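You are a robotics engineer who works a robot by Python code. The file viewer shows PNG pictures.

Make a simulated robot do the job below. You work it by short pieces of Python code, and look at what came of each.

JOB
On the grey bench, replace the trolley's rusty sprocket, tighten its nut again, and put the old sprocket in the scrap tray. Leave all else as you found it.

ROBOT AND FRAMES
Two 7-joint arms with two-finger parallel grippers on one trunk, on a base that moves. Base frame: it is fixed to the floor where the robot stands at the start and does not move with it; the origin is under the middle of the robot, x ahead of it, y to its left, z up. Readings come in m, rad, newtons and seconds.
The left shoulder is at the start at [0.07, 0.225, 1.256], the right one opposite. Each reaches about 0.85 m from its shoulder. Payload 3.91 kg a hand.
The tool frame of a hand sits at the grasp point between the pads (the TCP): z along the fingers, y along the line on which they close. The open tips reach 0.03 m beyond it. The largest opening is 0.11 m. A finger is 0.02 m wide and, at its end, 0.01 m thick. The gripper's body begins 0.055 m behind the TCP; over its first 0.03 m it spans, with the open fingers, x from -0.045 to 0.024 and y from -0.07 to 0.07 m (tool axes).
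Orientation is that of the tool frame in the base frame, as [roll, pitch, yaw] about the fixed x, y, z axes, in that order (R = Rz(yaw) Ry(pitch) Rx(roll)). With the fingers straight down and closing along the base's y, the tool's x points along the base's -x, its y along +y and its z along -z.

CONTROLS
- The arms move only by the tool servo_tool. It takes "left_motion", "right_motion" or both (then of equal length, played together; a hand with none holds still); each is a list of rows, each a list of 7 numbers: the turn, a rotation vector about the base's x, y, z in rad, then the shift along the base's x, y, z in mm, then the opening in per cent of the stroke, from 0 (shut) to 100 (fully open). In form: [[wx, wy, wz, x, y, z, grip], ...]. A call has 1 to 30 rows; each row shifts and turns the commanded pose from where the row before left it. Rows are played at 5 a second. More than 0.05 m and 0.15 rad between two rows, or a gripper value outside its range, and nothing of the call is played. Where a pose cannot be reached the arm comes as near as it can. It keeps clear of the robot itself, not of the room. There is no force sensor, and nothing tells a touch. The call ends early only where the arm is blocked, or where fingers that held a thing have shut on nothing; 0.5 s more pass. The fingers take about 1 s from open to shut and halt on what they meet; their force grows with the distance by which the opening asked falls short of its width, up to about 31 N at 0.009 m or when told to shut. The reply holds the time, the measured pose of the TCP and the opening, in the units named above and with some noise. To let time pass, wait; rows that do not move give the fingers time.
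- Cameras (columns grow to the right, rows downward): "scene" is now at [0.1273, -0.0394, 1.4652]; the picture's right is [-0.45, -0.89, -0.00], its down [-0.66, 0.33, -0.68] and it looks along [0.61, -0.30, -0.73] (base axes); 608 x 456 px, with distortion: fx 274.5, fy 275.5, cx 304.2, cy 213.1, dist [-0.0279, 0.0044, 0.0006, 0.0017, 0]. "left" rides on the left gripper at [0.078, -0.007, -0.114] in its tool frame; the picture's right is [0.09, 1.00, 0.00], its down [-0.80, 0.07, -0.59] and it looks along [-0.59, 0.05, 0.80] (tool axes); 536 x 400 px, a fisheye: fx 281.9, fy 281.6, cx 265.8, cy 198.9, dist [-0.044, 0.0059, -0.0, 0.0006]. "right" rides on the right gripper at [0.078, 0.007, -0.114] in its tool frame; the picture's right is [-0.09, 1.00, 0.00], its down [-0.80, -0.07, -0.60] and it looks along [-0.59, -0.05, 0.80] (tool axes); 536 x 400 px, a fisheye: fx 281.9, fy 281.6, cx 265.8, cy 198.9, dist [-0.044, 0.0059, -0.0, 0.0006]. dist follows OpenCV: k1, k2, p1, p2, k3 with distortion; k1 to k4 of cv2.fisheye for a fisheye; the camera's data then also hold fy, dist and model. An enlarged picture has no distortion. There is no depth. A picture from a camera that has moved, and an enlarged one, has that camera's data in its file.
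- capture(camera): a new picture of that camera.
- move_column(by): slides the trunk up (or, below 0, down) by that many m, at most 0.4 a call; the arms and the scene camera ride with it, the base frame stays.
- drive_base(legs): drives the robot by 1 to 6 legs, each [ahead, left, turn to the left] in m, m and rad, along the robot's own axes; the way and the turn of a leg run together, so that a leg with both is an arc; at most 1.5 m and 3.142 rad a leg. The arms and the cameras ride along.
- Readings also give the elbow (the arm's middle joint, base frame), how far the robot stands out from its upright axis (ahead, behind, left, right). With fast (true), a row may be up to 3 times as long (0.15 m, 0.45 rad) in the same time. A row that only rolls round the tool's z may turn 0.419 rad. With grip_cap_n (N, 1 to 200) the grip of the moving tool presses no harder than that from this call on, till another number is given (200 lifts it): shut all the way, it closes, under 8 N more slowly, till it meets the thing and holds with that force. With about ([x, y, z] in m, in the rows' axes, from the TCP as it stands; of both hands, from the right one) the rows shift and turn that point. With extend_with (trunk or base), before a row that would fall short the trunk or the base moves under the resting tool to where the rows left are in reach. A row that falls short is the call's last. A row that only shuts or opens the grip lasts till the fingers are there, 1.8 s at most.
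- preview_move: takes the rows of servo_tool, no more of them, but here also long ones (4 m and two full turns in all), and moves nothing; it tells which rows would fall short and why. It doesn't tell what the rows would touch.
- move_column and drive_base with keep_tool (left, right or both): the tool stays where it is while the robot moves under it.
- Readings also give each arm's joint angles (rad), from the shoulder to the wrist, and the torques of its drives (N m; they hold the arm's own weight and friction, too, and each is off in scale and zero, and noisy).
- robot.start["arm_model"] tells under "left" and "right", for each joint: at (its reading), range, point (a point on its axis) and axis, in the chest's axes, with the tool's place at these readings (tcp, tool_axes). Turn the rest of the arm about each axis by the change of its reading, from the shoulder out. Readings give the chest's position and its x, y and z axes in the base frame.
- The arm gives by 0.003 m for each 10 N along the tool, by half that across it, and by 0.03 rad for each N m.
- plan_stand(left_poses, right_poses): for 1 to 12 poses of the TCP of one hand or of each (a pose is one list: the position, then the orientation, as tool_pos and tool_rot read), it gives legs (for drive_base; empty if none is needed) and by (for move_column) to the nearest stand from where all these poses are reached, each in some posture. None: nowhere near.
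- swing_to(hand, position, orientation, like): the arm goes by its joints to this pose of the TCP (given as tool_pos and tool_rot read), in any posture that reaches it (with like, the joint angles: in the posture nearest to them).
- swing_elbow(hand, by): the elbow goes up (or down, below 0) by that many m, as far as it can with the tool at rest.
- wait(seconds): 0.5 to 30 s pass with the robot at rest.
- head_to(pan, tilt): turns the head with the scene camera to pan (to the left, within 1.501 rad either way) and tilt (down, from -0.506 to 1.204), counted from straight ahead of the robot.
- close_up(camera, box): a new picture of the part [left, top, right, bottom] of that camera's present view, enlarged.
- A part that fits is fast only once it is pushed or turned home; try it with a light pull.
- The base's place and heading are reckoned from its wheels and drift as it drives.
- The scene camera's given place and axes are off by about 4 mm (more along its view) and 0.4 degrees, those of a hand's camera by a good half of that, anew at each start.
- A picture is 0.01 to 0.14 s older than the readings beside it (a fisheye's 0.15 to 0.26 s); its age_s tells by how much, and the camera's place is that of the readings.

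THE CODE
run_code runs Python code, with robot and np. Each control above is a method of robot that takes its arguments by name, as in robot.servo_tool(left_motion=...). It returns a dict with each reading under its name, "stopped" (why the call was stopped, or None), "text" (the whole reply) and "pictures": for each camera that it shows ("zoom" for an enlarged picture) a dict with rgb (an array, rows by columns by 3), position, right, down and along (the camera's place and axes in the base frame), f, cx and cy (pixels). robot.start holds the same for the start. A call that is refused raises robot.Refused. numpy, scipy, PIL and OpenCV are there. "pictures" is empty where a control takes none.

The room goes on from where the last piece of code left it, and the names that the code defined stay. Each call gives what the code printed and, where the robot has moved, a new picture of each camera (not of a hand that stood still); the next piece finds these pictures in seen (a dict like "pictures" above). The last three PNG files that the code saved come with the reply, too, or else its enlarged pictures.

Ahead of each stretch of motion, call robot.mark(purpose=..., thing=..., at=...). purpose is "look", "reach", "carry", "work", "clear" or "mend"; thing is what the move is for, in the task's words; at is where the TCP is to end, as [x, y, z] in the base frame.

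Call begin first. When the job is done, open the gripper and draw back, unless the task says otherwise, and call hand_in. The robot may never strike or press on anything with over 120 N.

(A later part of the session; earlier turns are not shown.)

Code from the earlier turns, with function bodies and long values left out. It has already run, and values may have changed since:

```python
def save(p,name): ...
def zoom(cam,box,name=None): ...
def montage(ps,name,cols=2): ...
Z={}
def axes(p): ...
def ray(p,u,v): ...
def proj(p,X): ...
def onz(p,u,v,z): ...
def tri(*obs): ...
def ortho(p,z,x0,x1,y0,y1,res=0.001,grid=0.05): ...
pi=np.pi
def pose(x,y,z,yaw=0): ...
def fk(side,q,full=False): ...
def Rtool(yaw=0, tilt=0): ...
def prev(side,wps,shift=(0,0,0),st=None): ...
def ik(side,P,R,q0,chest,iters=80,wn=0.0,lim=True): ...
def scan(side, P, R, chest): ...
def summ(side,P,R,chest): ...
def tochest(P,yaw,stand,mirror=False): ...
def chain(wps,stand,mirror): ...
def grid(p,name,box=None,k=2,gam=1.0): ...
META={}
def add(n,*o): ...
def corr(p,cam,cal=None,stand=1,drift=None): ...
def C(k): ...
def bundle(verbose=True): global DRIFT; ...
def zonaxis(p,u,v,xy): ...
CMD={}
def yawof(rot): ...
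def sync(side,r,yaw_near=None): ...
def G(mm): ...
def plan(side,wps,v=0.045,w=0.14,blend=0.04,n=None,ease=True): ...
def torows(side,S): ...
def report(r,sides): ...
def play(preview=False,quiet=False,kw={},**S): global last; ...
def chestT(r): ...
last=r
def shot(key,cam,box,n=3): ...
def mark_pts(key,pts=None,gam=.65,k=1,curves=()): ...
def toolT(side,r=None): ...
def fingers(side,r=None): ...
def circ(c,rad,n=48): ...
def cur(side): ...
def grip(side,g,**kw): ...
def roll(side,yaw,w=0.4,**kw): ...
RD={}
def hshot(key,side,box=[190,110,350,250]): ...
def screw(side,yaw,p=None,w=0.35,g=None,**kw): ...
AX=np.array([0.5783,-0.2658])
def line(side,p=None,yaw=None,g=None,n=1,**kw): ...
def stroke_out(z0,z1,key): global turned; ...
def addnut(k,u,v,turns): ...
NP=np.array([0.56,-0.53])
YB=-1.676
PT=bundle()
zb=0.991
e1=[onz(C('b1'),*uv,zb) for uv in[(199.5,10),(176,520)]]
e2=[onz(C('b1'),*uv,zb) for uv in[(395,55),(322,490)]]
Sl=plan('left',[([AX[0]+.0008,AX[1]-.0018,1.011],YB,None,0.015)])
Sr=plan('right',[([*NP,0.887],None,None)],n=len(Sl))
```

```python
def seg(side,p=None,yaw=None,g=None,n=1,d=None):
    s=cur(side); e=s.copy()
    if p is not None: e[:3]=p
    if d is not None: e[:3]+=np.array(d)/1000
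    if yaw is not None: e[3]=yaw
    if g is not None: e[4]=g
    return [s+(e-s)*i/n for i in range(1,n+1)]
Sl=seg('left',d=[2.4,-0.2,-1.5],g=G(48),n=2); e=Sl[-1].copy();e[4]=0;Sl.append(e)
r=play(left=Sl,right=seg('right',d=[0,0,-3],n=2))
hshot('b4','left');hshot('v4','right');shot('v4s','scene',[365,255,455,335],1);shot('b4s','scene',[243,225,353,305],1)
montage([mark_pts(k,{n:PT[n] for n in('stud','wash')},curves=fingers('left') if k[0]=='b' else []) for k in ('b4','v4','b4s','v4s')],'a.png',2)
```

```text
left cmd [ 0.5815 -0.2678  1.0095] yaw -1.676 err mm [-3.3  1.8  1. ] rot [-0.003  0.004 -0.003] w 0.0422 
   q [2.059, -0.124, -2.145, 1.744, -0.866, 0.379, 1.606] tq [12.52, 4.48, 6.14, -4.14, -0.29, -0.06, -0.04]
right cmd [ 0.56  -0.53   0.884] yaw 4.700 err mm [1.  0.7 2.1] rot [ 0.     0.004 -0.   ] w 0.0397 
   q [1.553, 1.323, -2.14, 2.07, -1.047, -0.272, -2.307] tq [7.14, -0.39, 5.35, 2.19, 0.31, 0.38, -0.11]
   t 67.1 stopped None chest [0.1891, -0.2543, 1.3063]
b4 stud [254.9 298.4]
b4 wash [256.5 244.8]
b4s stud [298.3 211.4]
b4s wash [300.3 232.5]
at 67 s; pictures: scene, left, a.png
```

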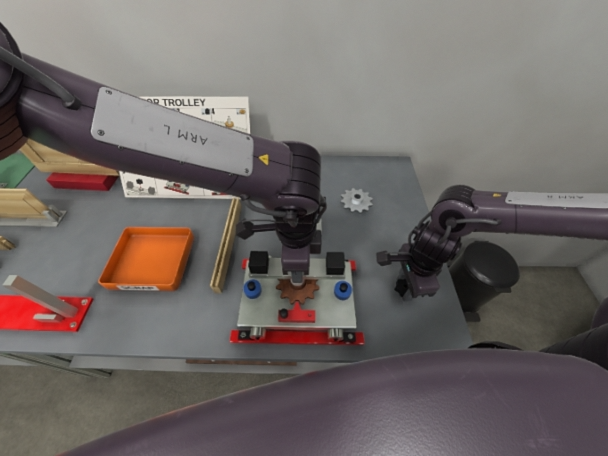

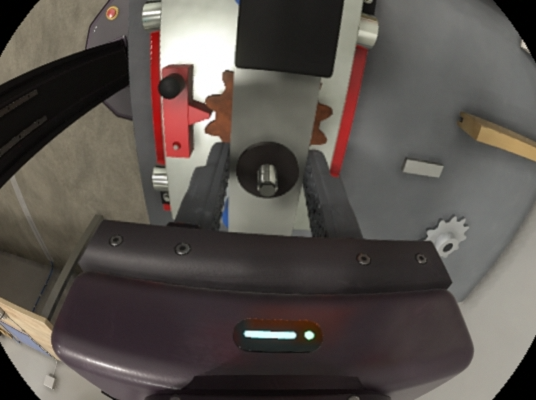

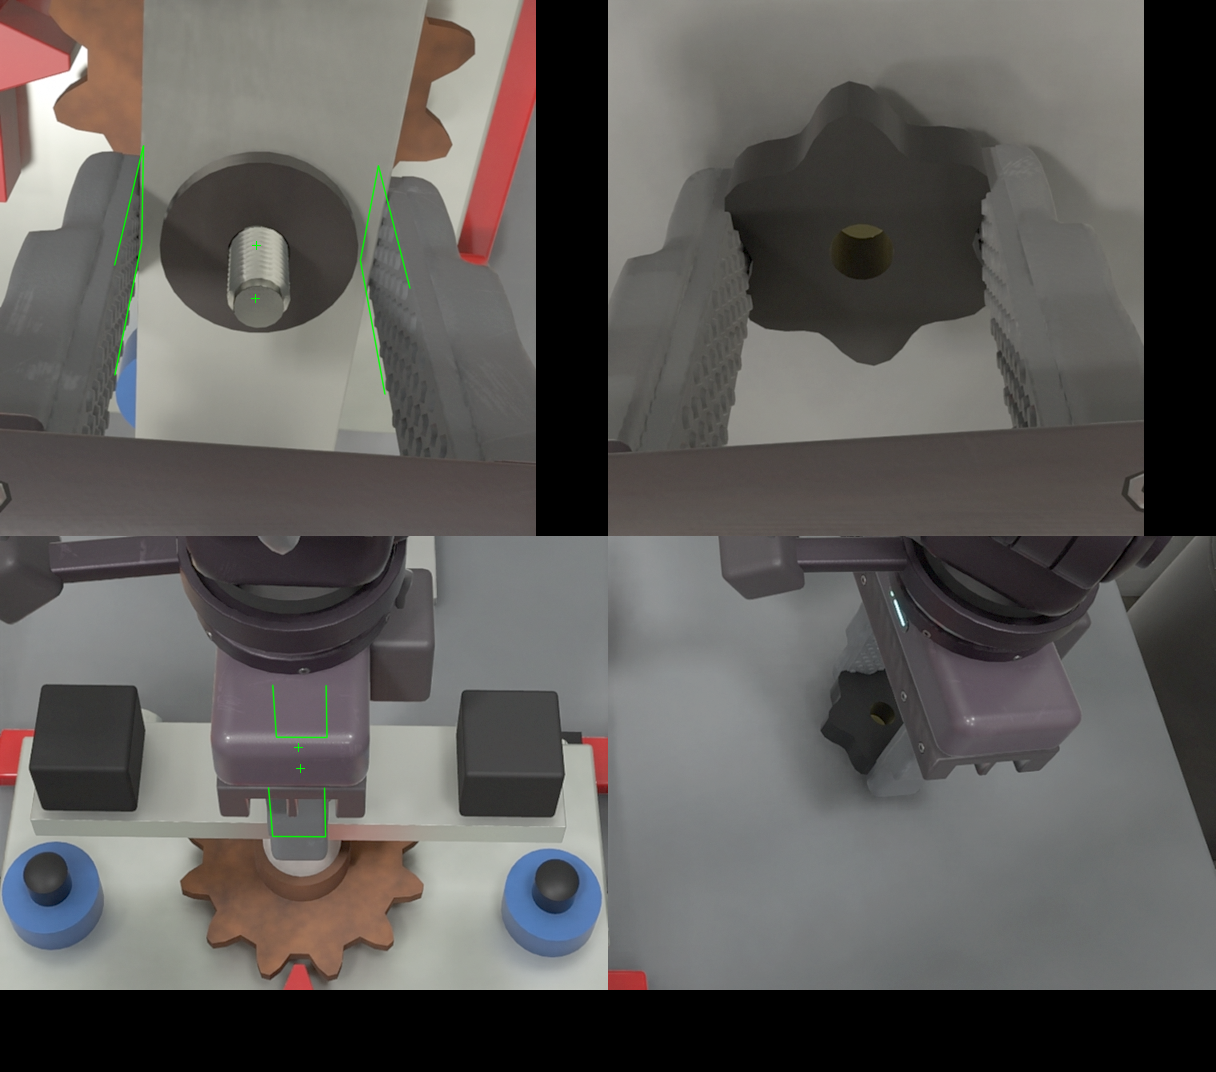

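```python
NUTSET=last
robot.mark(purpose='clear',thing="trolley's nut",at=[.56,-.53,.95])
r=line('right',[*NP,0.886],g=G(56)); hshot('v5','right'); hshot('b5','left'); hshot('b5w','left',[140,30,390,230])
robot.mark(purpose='carry',thing="trolley's bar with its washer",at=[.545,.08,.88])
Sl=plan('left',[(CMD['left']['p']+[0,0,0.018],None,None,0.005)])
r=play(left=Sl); hshot('b6','left'); hshot('b6w','left',[140,30,390,230]); shot('b6s','scene',[243,225,353,305],1);hshot('v6','right')
montage([mark_pts(k,{n:PT[n] for n in('stud','wash')}) for k in ('b5','b6','b6s','v6')],'a.png',2)
```

```text
right cmd [ 0.56  -0.53   0.886] yaw 4.700 err mm [0.6 1.6 0.4] rot [ 0.     0.005 -0.   ] w 0.0556 
   q [1.552, 1.325, -2.142, 2.072, -1.045, -0.274, -2.306] tq [8.71, 0.11, 6.64, 1.95, 0.13, 0.01, -0.15]
   t 67.8 stopped None chest [0.1902, -0.2544, 1.3065]
left cmd [ 0.5815 -0.2678  1.0275] yaw -1.676 err mm [-3.   1.2  0.8] rot [-0.     0.006 -0.001] w 0.0422 
   q [2.105, -0.11, -2.129, 1.765, -0.869, 0.412, 1.616] tq [14.33, 4.96, 7.88, -4.88, -0.23, 0.09, -0.07]
   t 69.4 stopped None chest [0.1913, -0.255, 1.3065]
b5 stud [254.5 298.3]
b5 wash [256.2 244.7]
b6 stud [255.4 253.7]
b6 wash [257.  208.5]
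b6s stud [298.5 214.1]
b6s wash [300.5 235. ]
at 69 s; pictures: scene, right, left, a.png
```

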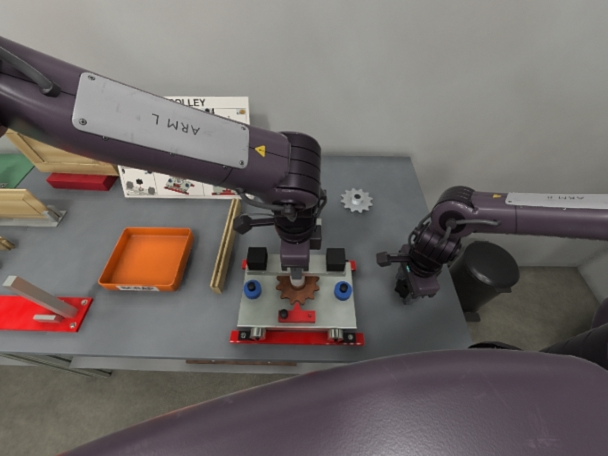

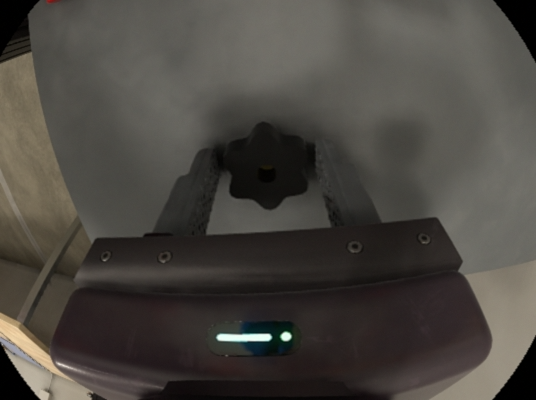

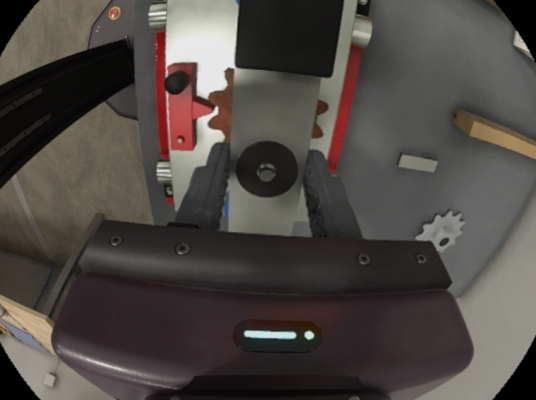

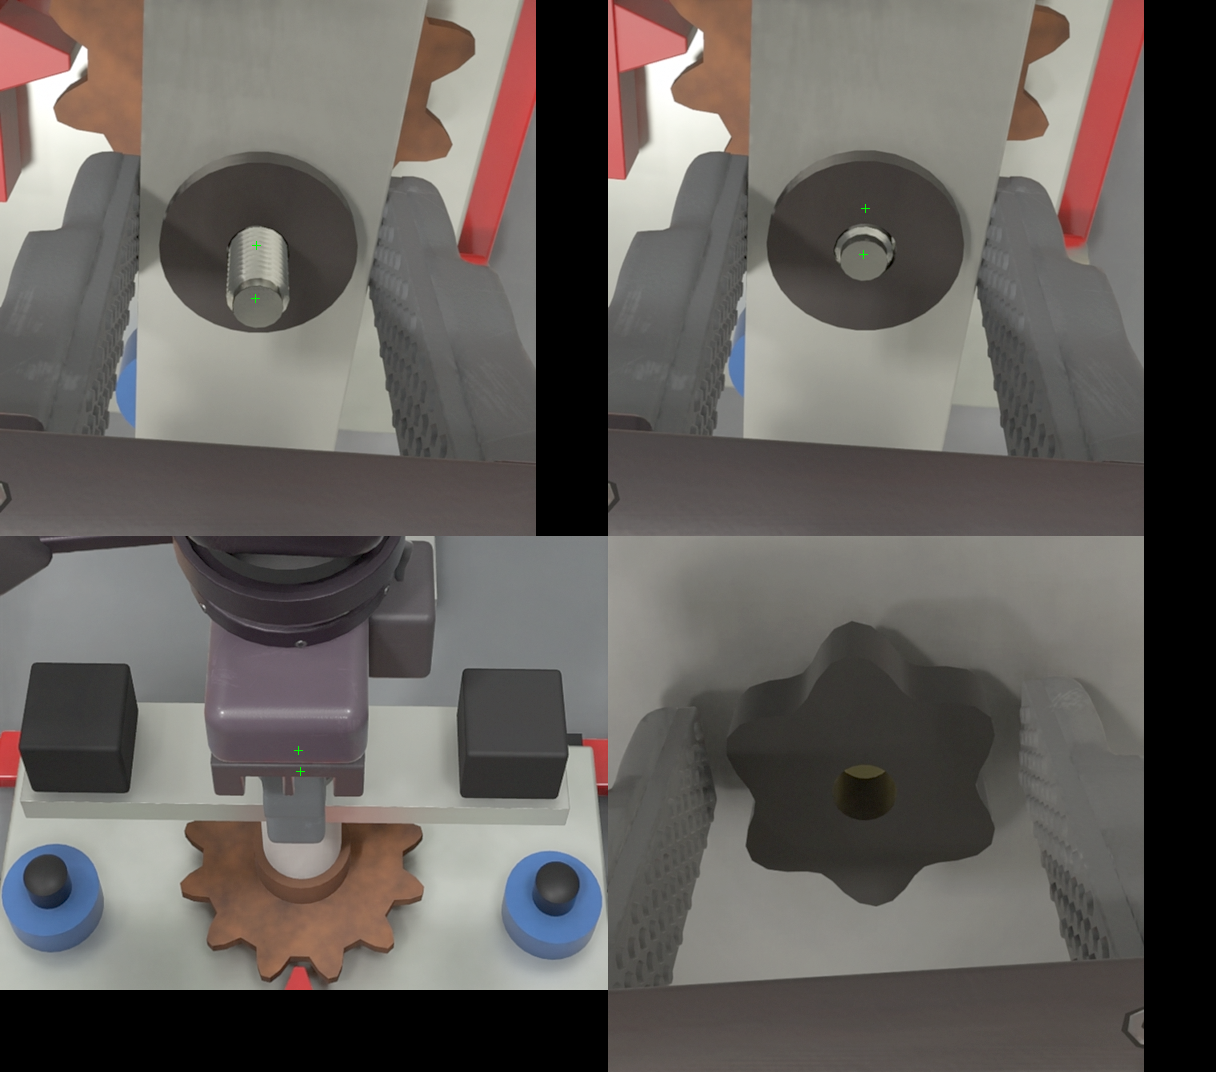

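```python
BARREF=dict(CMD['left'])
for s in CMD: CMD[s]['tilt']=0.
TL=-pi/6
def cur(side): c=CMD[side]; return np.r_[c['p'],c['yaw'],c['g'],c['tilt']]
def W(p=None,yaw=None,g=None,tilt=None,v=None): return (p,yaw,g,tilt,v)
def plan(side,wps,v=0.045,w=0.14,n=None,win=1.5,start=None):
    K=[cur(side) if start is None else start]; T=[0.]
    for p,yaw,g,tilt,vv in wps:
        k=K[-1].copy()
        if p is not None: k[:3]=p
        if yaw is not None: k[3]=yaw
        if g is not None: k[4]=g
        if tilt is not None: k[5]=tilt
        d=k-K[-1]
        T.append(T[-1]+max(np.linalg.norm(d[:3])/(vv or v),np.hypot(d[3],d[5])/w,abs(d[4])/25,0.3)); K.append(k)
    K=np.array(K);T=np.array(T)
    N=n or int(np.ceil(T[-1]+win-1e-6)); sc=(T[-1]+win)/N; out=[]
    for i in range(1,N+1):
        ts=i*sc-np.linspace(0,win,31); out.append(np.array([np.interp(ts,T,K[:,j]).mean() for j in range(6)]))
    out[-1]=K[-1]; return out
def torows(side,S):
    c=CMD[side];P,R=c['p'],c['R'];rows=[]
    for s in S:
        r=Rtool(s[3],s[5]); rows.append([float(x) for x in np.r_[(r*R.inv()).as_rotvec(),(s[:3]-P)*1000,np.clip(s[4],0,100)]]);P,R=s[:3],r
    return rows
def play(preview=False,quiet=False,kw={},**S):
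    global last
    N=max(len(s) for s in S.values()); S={k:list(s)+[s[-1]]*(N-len(s)) for k,s in S.items()}
    for a in range(0,N,30):
        rows={k+'_motion':torows(k,s[a:a+30]) for k,s in S.items()}
        if preview: print(N,robot.preview_move(**rows)['text']); return
        r=robot.servo_tool(**rows,**kw); last=r
        for k,s in S.items():
            e=s[a:a+30][-1]; CMD[k]=dict(p=e[:3].copy(),R=Rtool(e[3],e[5]),yaw=e[3],g=e[4],tilt=e[5])
        if r['stopped']: print('STOPPED',r['text']); report(r,S); raise RuntimeError('stopped')
    if not quiet: report(r,S)
    return r
def hdir(yaw): return np.array([-np.cos(yaw),-np.sin(yaw)])
def at(xy,z,yaw): return np.r_[np.array(xy[:2])-0.0113*hdir(yaw),z]
def ST(xy,z,yaw,g=50): return np.r_[at(xy,z,yaw),yaw,g,TL]
AX=np.array([0.5783,-0.2662]); SP=np.array([0.69,-0.50]); NW=PT['new'][:2]; BP=np.array([0.545,0.08]); SC=np.array([0.715,0.125])
LB=np.r_[BP,0.88,YB,0,0]; RS=ST(SP,0.895,4.2)
for yr,ys,yn in ((4.7,4.2,3.6),(4.7,4.7,4.2),(4.4,4.0,3.6)):
    Sr=[np.r_[NP,1.0,4.7,50,0],ST(AX,1.08,yr),ST(AX,.976,yr),ST(AX,1.08,yr),ST(SP,1.0,ys),ST(SP,.895,ys),ST(SP,.96,ys),ST(NW,.95,yn),ST(NW,.885,yn),ST(NW,.97,yn),ST(AX,1.07,yr),ST(AX,.948,yr)]
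    play(right=Sr,left=[np.r_[BP,1.06,YB,0,0],LB],preview=True)
for yl,yc in ((-3.9,-3.2),(-3.5,-3.0),(-3.2,-2.8)):
    Sl=[np.r_[BP,1.06,YB,0,0],LB,np.r_[BP,1.0,YB,0,0],ST(AX,1.07,yl),ST(AX,.948,yl),ST(AX,1.07,yl),ST(SC,1.0,yc),ST(SC,.89,yc),ST(SC,1.0,yc),np.r_[BP,1.0,YB,0,0]]
    play(left=Sl,right=[ST(NW,.95,3.6)],preview=True)
```

```text
12 every row is in reach
12 every row is in reach
12 every row is in reach
10 every row is in reach
10 every row is in reach
10 every row is in reach
at 69 s; pictures: scene
```

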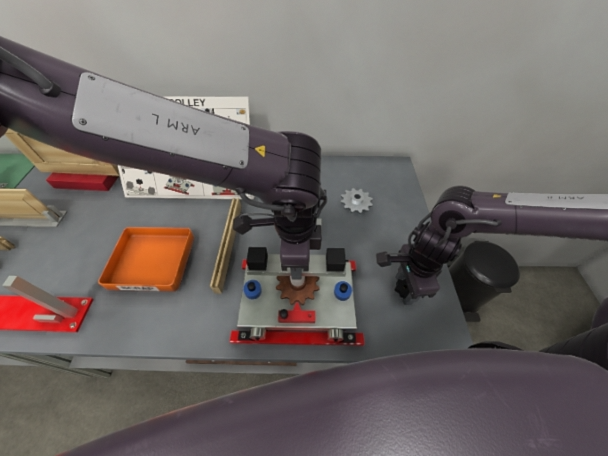

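```python
pl=CMD['left']['p']
Sl=plan('left',[W([pl[0],pl[1],1.048],v=0.008),W([pl[0],pl[1],1.068],v=0.015),W([.549,.04,1.04],v=0.035),W([*BP,0.98],v=0.035),W([*BP,0.892],v=0.03)],win=2)
Sr=plan('right',[W([*NP,0.93],v=0.012),W([.562,-.51,1.04],tilt=TL*.5,v=0.03),W(at(AX,1.065,4.7),tilt=TL,g=G(50),v=0.028)],win=2)
print(len(Sl),len(Sr),np.round([a[1]-b[1] for a,b in zip(Sl,Sr)],3))
assert min(a[1]-b[1] for a,b in zip(Sl,Sr))>0.245
r=play(left=Sl,right=Sr)
hshot('b7','left');hshot('s1r','right');shot('b7s','scene',[50,250,210,370],1);shot('s1s','scene',[243,225,353,305],1)
montage([mark_pts(k,{n:PT[n] for n in('stud','wash','pin','tip')}) for k in ('b7','s1r','b7s','s1s')],'a.png',2)
```

```text
20 18 [0.262 0.262 0.262 0.262 0.27  0.291 0.32  0.348 0.366 0.374 0.381 0.388 0.395 0.397 0.392 0.379 0.364 0.357]
left cmd [0.545 0.08  0.892] yaw -1.676 err mm [-2.3  0.3 -1.6] rot [-0.002  0.006 -0.001] w 0.0422 
   q [1.623, 0.998, -2.168, 1.899, -1.035, -0.141, 0.599] tq [12.6, -0.32, 8.72, -0.03, -0.08, 0.04, -0.01]
right cmd [ 0.5782 -0.2775  1.065 ] yaw 4.700 err mm [-0.4 -0.7  0. ] rot [0.002 0.006 0.003] w 0.0497 
   q [1.758, 1.028, -1.822, 2.274, -0.923, 0.105, -1.716] tq [11.83, -0.82, 8.31, 0.04, 0.99, 0.15, -0.16]
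   t 74.6 stopped None chest [0.1904, -0.2521, 1.3062]
s1r stud [267.6 230.9]
s1r wash [271.4 233.1]
s1r pin [ 47.  314.3]
s1r tip [138.1 229.2]
s1s stud [305.3 212.8]
s1s wash [307.  233.8]
s1s tip [305.5 430.1]
at 75 s; pictures: scene, right, left, a.png
```

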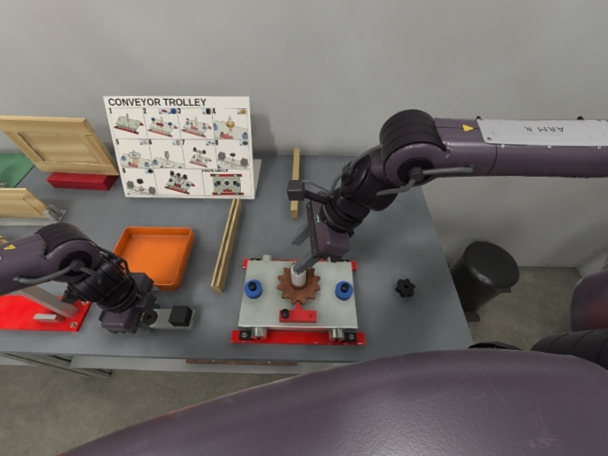

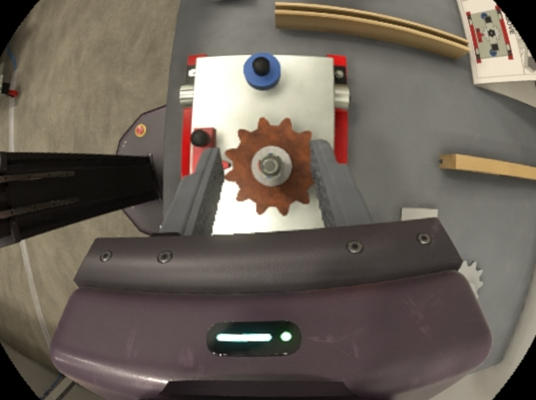

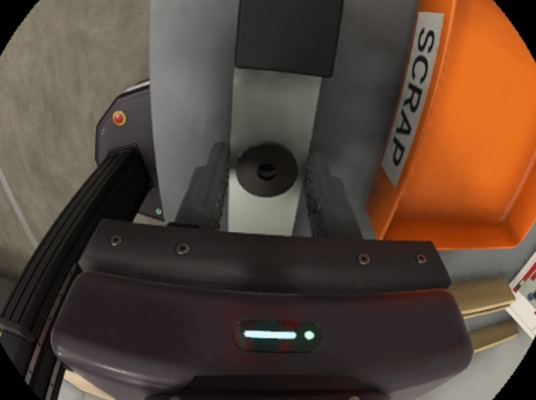

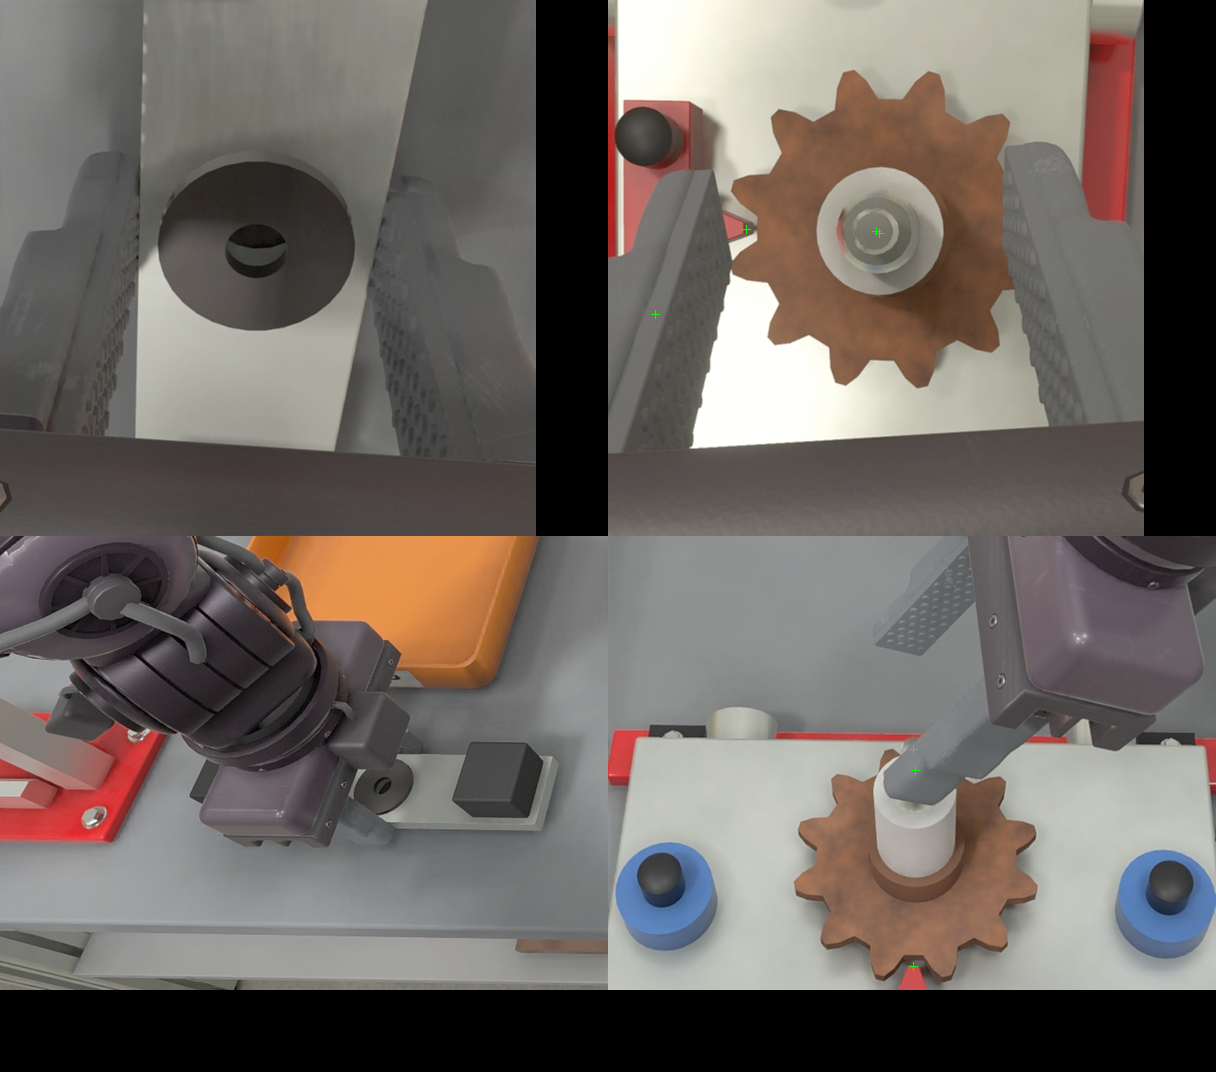

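```python
add('stud',('s1r',267,231))
robot.mark(purpose='reach',thing="trolley's spacer",at=[float(x) for x in at(AX,.976,4.7)])
Sr=plan('right',[W(at(AX,.976,4.7),g=G(46),v=0.02)]);Sl=plan('left',[W([*BP,0.880])],n=len(Sr))
r=play(left=Sl,right=Sr)
hshot('b8','left');hshot('s2r','right');shot('b8s','scene',[115,280,205,350],1);shot('s2s','scene',[243,225,353,305],1)
montage([mark_pts(k,{n:PT[n] for n in('stud','tip')}) for k in ('b8','s2r','b8s','s2s')],'a.png',2)
```

```text
left cmd [0.545 0.08  0.88 ] yaw -1.676 err mm [-2.   1.1  2.6] rot [-0.001  0.004 -0.003] w 0.0422 
   q [1.576, 0.998, -2.135, 1.878, -1.033, -0.159, 0.579] tq [9.87, -1.79, 7.52, -0.62, -0.02, 0.27, 0.07]
right cmd [ 0.5782 -0.2775  0.976 ] yaw 4.700 err mm [ 0.5  0.8 -0.1] rot [-0.002  0.009  0.005] w 0.0467 
   q [1.571, 0.97, -1.953, 2.155, -0.745, -0.047, -1.897] tq [12.49, 0.14, 8.29, 1.87, 1.01, 0.14, -0.14]
   t 76.0 stopped None chest [0.1902, -0.2514, 1.3072]
s2r stud [230.5 216.6]
s2r tip [ 62.  219.1]
s2s stud [305.  211.5]
s2s tip [305.2 428.8]
at 76 s; pictures: scene, right, left, a.png
```

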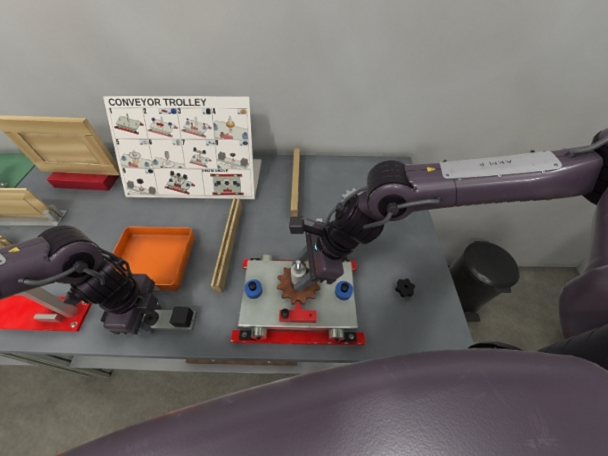

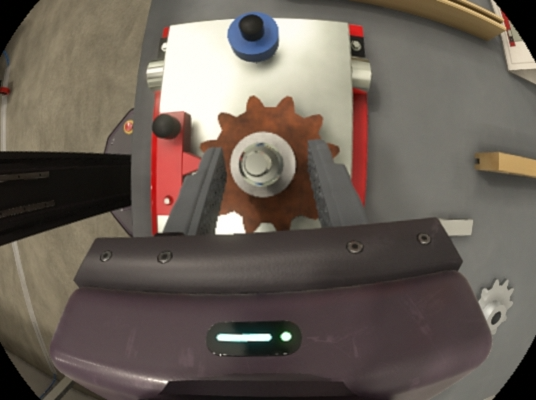

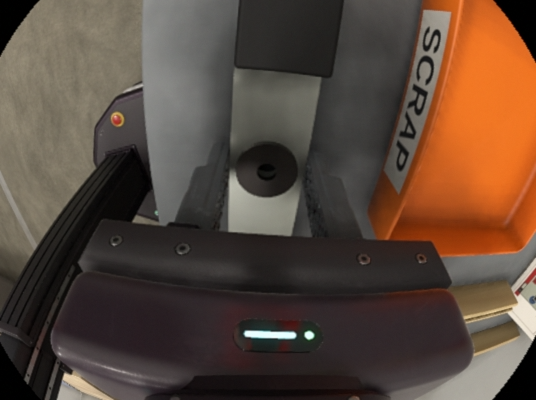

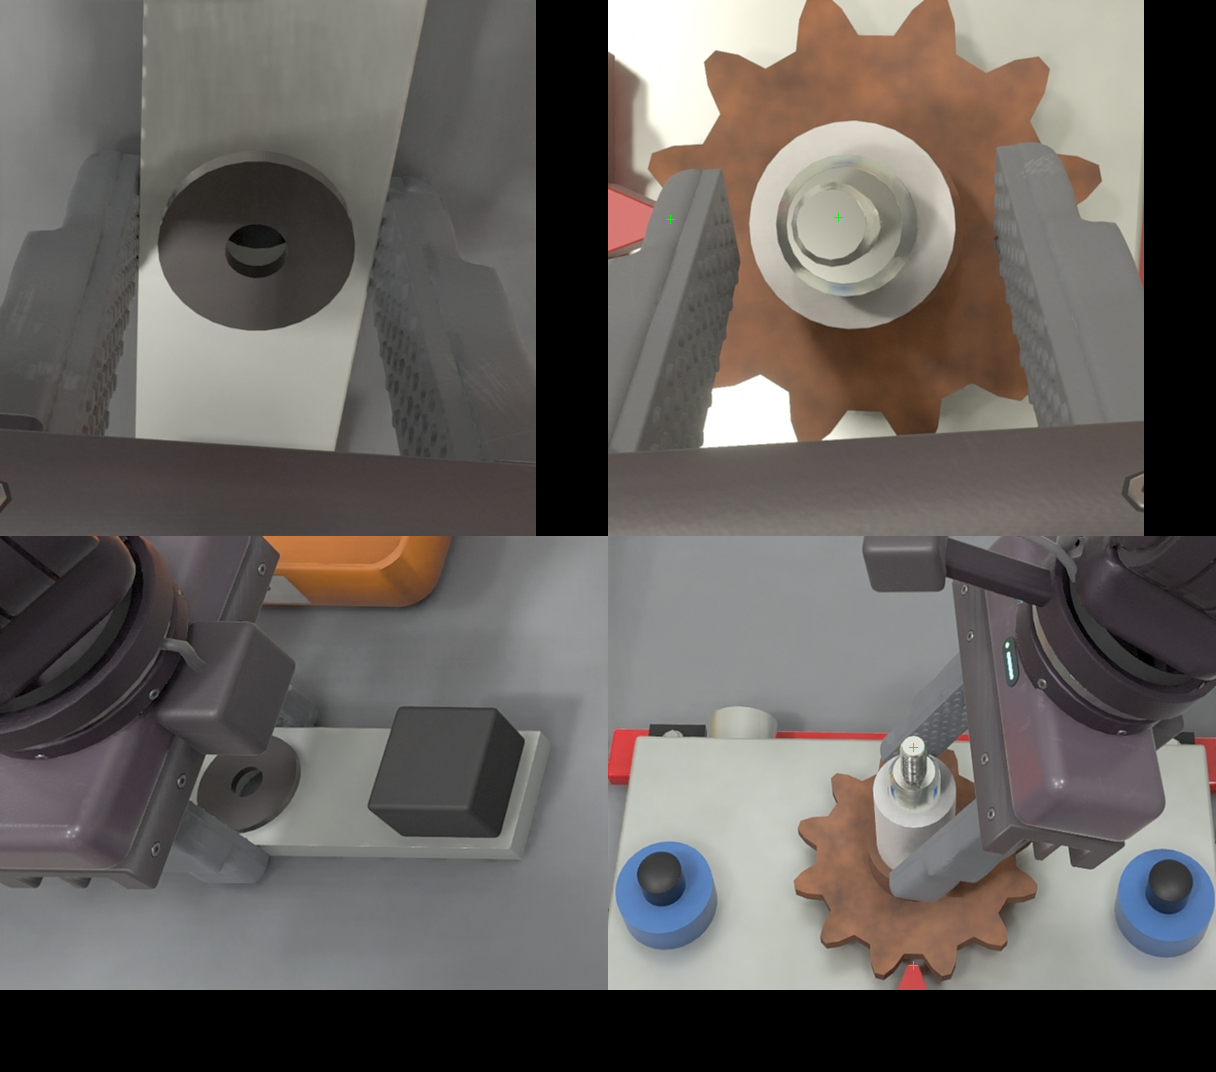

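```python
BARSET=last
def closing(side,d,pre,n=2):
    S=seg(side,d=d,g=G(pre),n=n); e=S[-1].copy(); e[4]=0; return S+[e]
Sl=seg('left',d=[0,0,1.5],n=2); e=Sl[-1].copy(); e[4]=G(56); Sl.append(e)
r=play(left=Sl,right=closing('right',[-1.3,-1.0,0],38))
hshot('b9','left');hshot('s3r','right');shot('b9s','scene',[115,280,205,350],1);shot('s3s','scene',[243,225,353,305],1)
montage([mark_pts(k,{n:PT[n] for n in('stud','tip')}) for k in ('b9','s3r','b9s','s3s')],'a.png',2)
```

```text
left cmd [0.545  0.08   0.8815] yaw -1.676 err mm [-2.9  1.2 -0.2] rot [-0.     0.006 -0.003] w 0.0557 
   q [1.573, 0.997, -2.135, 1.876, -1.031, -0.161, 0.581] tq [11.91, -0.27, 8.13, 0.05, -0.15, -0.04, 0.01]
right cmd [ 0.5769 -0.2785  0.976 ] yaw 4.700 err mm [0.3 0.9 0.1] rot [-0.003  0.001  0.006] w 0.0308 
   q [1.573, 0.976, -1.953, 2.168, -0.747, -0.061, -1.897] tq [10.96, 0.19, 7.39, 2.54, 0.92, 0.5, -0.14]
   t 77.6 stopped None chest [0.1902, -0.2523, 1.3052]
s3r stud [251.3 215.1]
s3r tip [ 68.9 218. ]
s3s stud [304.5 212.3]
s3s tip [304.8 429.7]
at 78 s; pictures: scene, right, left, a.png
```

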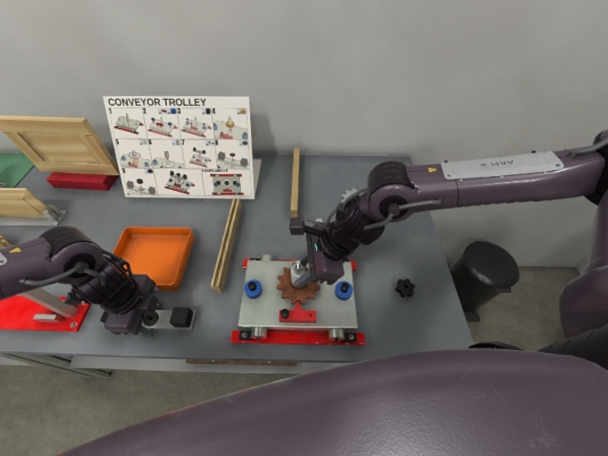

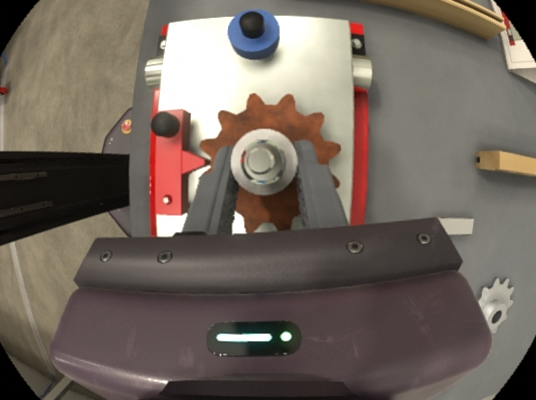

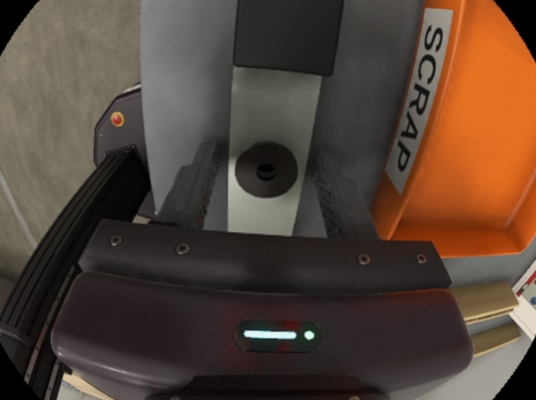

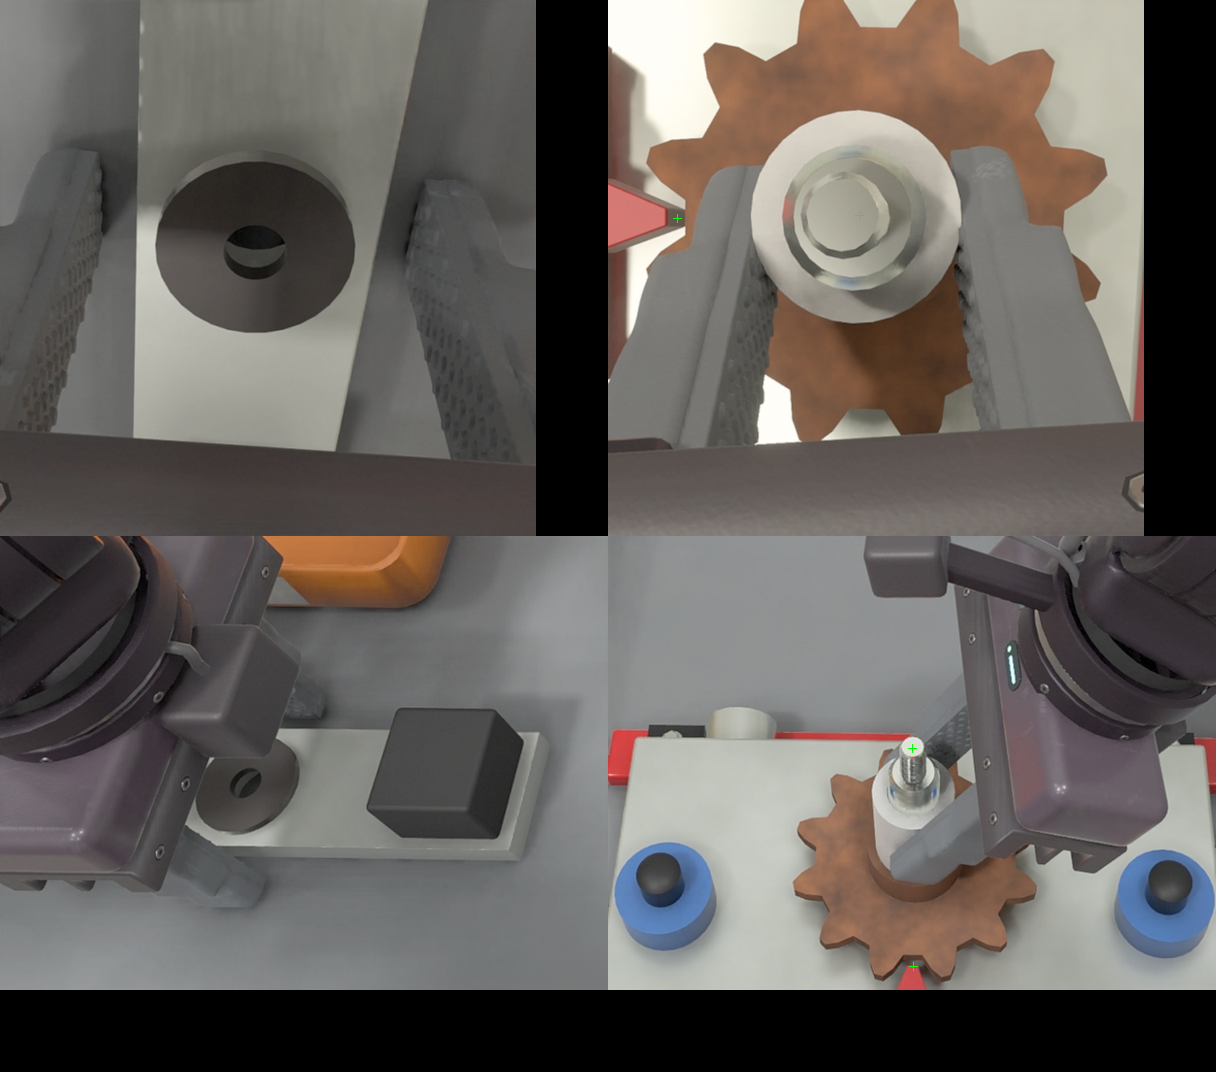

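```python
SPREF=dict(CMD['right']); pr=CMD['right']['p']
robot.mark(purpose='carry',thing="trolley's spacer",at=[float(x) for x in at(SP,.894,4.2)])
Sr=plan('right',[W([pr[0],pr[1],1.066],v=0.013)])
Sl=plan('left',[W([*BP,0.925],v=0.015),W([.548,.06,1.03],yaw=-2.2,tilt=TL*.3,v=0.03)],n=len(Sr))
r=play(left=Sl,right=Sr)
hshot('s4r','right');shot('s4s','scene',[243,225,353,305],1);hshot('b10','left',[150,40,390,230])
montage([mark_pts(k,{n:PT[n] for n in('stud','tip')}) for k in ('s4r','s4s','b10')],'a.png',3)
```

```text
left cmd [0.548 0.06  1.03 ] yaw -2.200 err mm [ 0.6 -0.2  1.4] rot [ 0.    -0.001  0.004] w 0.0557 
   q [1.991, 0.995, -2.107, 2.185, -1.354, -0.068, 0.368] tq [10.49, -3.97, 8.16, -2.11, -0.15, -0.04, -0.08]
right cmd [ 0.5769 -0.2785  1.066 ] yaw 4.700 err mm [ 0.1 -0.   1.3] rot [-0.005  0.002  0.006] w 0.0309 
   q [1.752, 1.031, -1.805, 2.279, -0.937, 0.103, -1.716] tq [12.09, -1.06, 8.29, 0.06, 1.08, 0.05, -0.13]
   t 80.0 stopped None chest [0.1899, -0.2521, 1.305]
s4r stud [271.  219.4]
s4r tip [138.5 219.8]
s4s stud [304.9 211.7]
s4s tip [305.2 429.1]
at 80 s; pictures: scene, right, left, a.png
```

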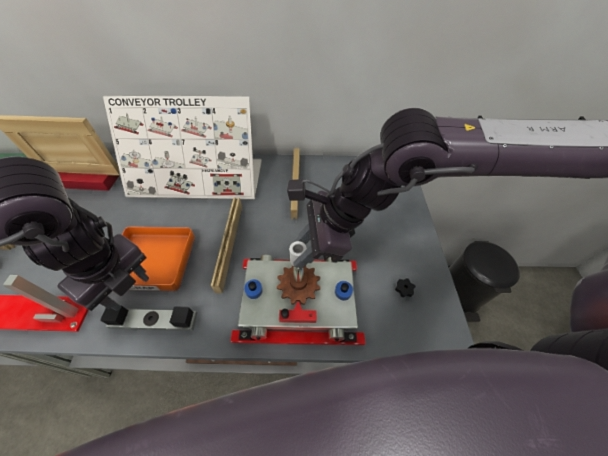

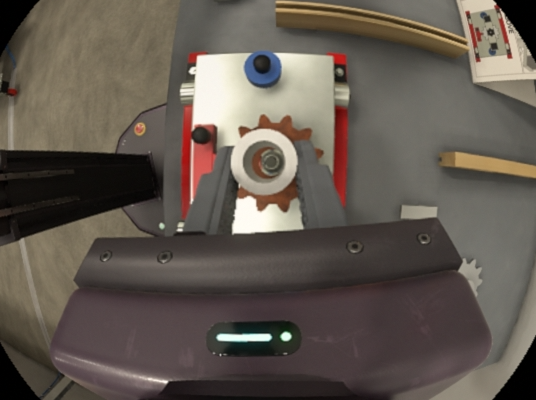

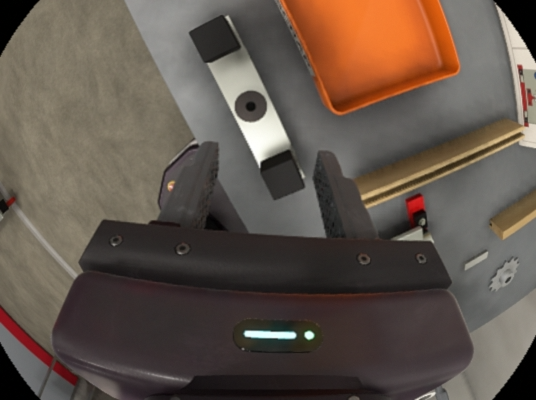

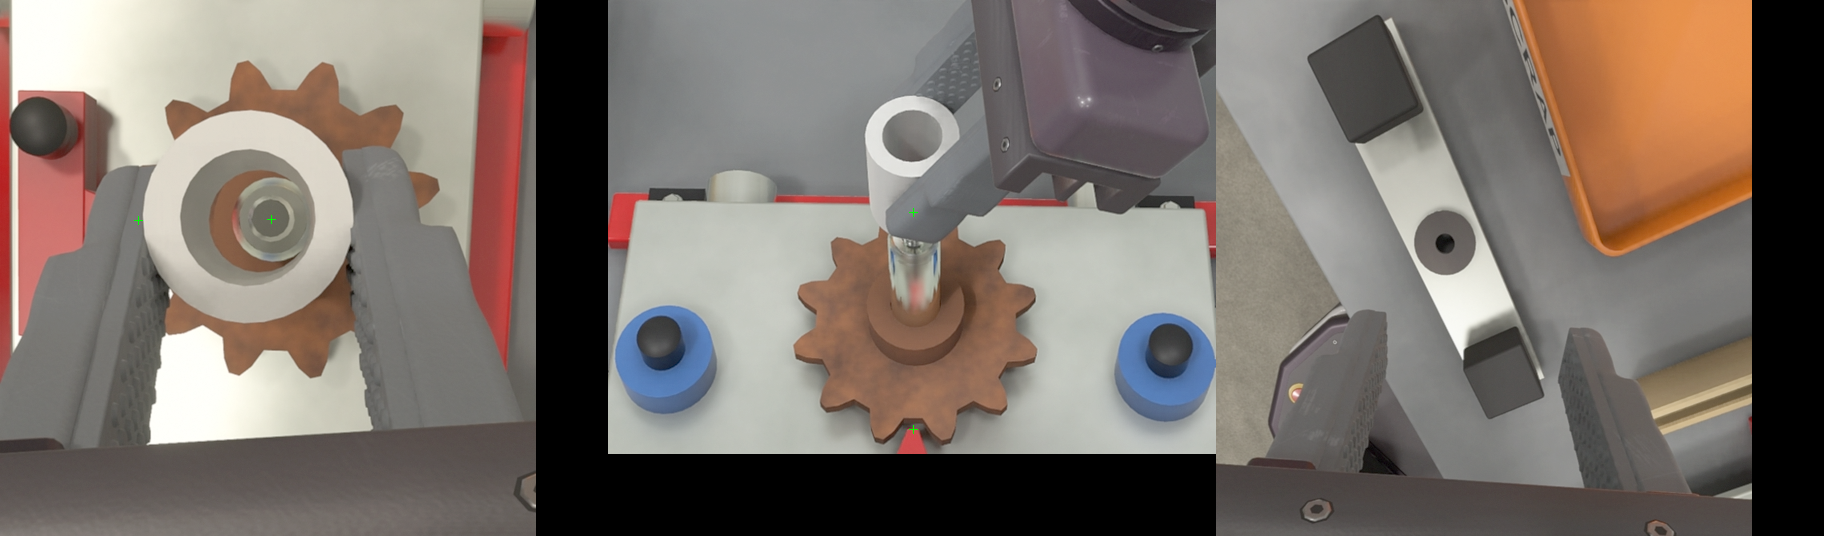

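```python
YL=-3.5;YS=4.2
Sr=plan('right',[W(at([.61,-.335],1.066,4.55),yaw=4.55),W(at(SP,0.98,YS),yaw=YS),W(at(SP,0.90,YS),v=0.025)],v=0.04,win=2)
Sl=plan('left',[W(at(AX+[0,.05],1.075,YL),yaw=YL+.15,tilt=TL),W(at(AX,1.055,YL),yaw=YL,v=0.025)],v=0.03,win=2)
print(len(Sl),len(Sr),np.round([np.linalg.norm(a[:2]-b[:2]) for a,b in zip(Sl,Sr)],3)); play(left=Sl,right=Sr,preview=True)
r=play(left=Sl,right=Sr)
hshot('o1','left');hshot('s5r','right');shot('s5s','scene',[335,215,425,283],1);shot('o1s','scene',[243,225,353,305],1)
montage([mark_pts(k,{n:PT[n] for n in('stud','tip')}) for k in ('o1','s5r','o1s','s5s')],'a.png',2)
```

```text
14 13 [0.341 0.345 0.352 0.357 0.362 0.367 0.372 0.374 0.363 0.339 0.314 0.293 0.279]
14 every row is in reach
left cmd [ 0.5677 -0.2622  1.055 ] yaw -3.500 err mm [-3.4  2.4 -1.3] rot [-0.004  0.002  0.005] w 0.0557 
   q [1.967, 0.115, -1.909, 2.162, -1.086, -0.353, -0.054] tq [11.29, 0.44, 8.13, -2.24, -0.11, -0.45, 0.05]
right cmd [ 0.6845 -0.5098  0.9   ] yaw 4.200 err mm [-0.3 -1.4  0.4] rot [0.003 0.007 0.002] w 0.0308 
   q [1.518, 1.367, -2.108, 1.794, -0.545, 0.134, -2.091] tq [9.89, 1.41, 8.3, 1.61, 0.99, 0.22, -0.17]
   t 83.9 stopped None chest [0.191, -0.2539, 1.3042]
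o1 stud [259.2 210. ]
o1 tip [266.7 359.2]
o1s stud [298.8 211.5]
o1s tip [300.1 429.3]
at 84 s; pictures: scene, right, left, a.png
```

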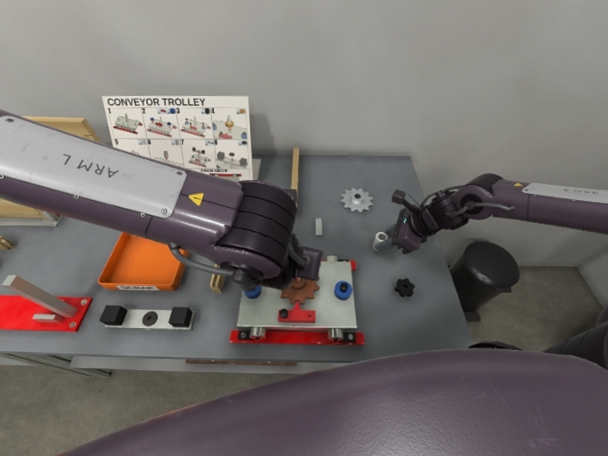

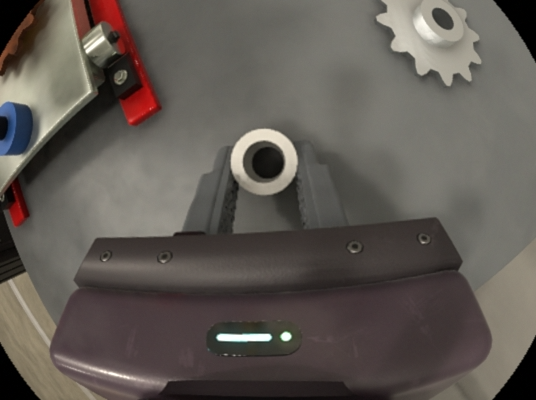

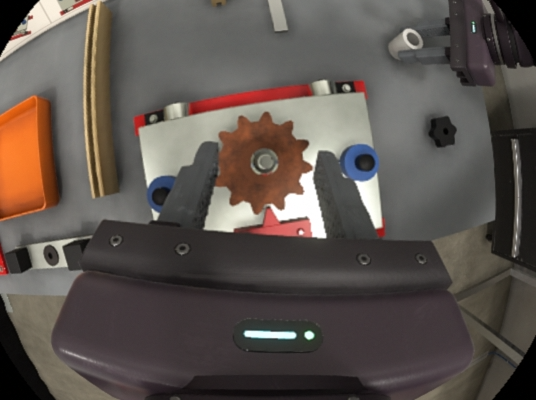

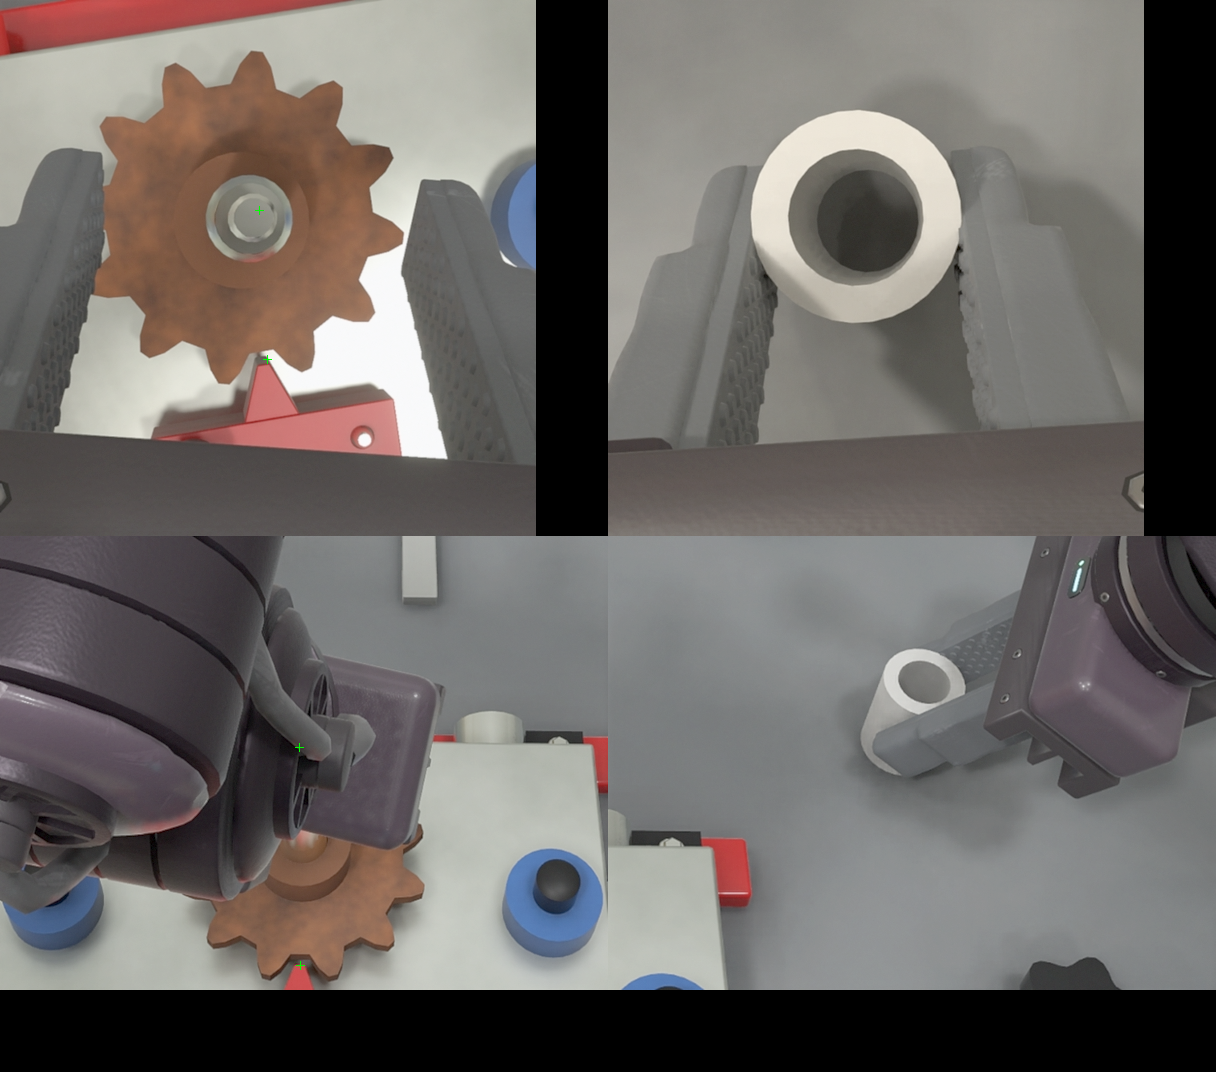

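```python
def aim(side,key,u,v,z):
    X=onz(C(key),u,v,z); d=at(X,0,CMD[side]['yaw'])[:2]-np.array(RD[key][side+'_tool_pos'])[:2]
    print('seen at',X,'shift mm',d*1000); return CMD[side]['p'][:2]+d
ZST=1.0113
xy=aim('left','o1',253,217,ZST)
robot.mark(purpose='reach',thing="rusty sprocket",at=[float(xy[0]),float(xy[1]),.95])
Sl=plan('left',[W([*xy,1.03],v=0.02),W([*xy,.953],g=G(53),v=0.018)]);Sr=plan('right',[W(at(SP,.8925,YS))],n=len(Sl))
r=play(left=Sl,right=Sr)
hshot('o2','left');hshot('s6r','right');shot('s6s','scene',[335,215,425,283],1);shot('o2s','scene',[243,240,353,320],1);hshot('o2r','right',[0,0,110,130]);hshot('nw0','right',[370,0,490,100])
montage([mark_pts(k,{n:PT[n] for n in('stud','tip','new')}) for k in ('o2','s6r','o2r','o2s','s6s','nw0')],'a.png',3)
```

```text
seen at [ 0.5769 -0.2644  1.0113] shift mm [ 2.0534 -0.6825]
left cmd [ 0.5698 -0.2629  0.953 ] yaw -3.500 err mm [-2.1  1.3  2.1] rot [ 0.     0.002 -0.001] w 0.0529 
   q [1.759, 0.028, -2.129, 2.016, -0.897, -0.571, -0.19] tq [12.33, 1.15, 7.8, -0.75, 0.23, -0.49, -0.05]
right cmd [ 0.6845 -0.5098  0.8925] yaw 4.200 err mm [1.7 0.5 2. ] rot [0.003 0.006 0.004] w 0.0308 
   q [1.499, 1.353, -2.114, 1.778, -0.52, 0.136, -2.094] tq [9.83, 1.4, 7.4, 0.66, 0.56, 0.1, -0.12]
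   t 85.8 stopped None chest [0.1902, -0.2553, 1.3068]
o2 stud [303.2 237.5]
o2 tip [291.9 450.6]
o2s stud [299.3 129.9]
o2s tip [300.6 347. ]
nw0 new [266.9 224.7]
at 86 s; pictures: scene, right, left, a.png
```

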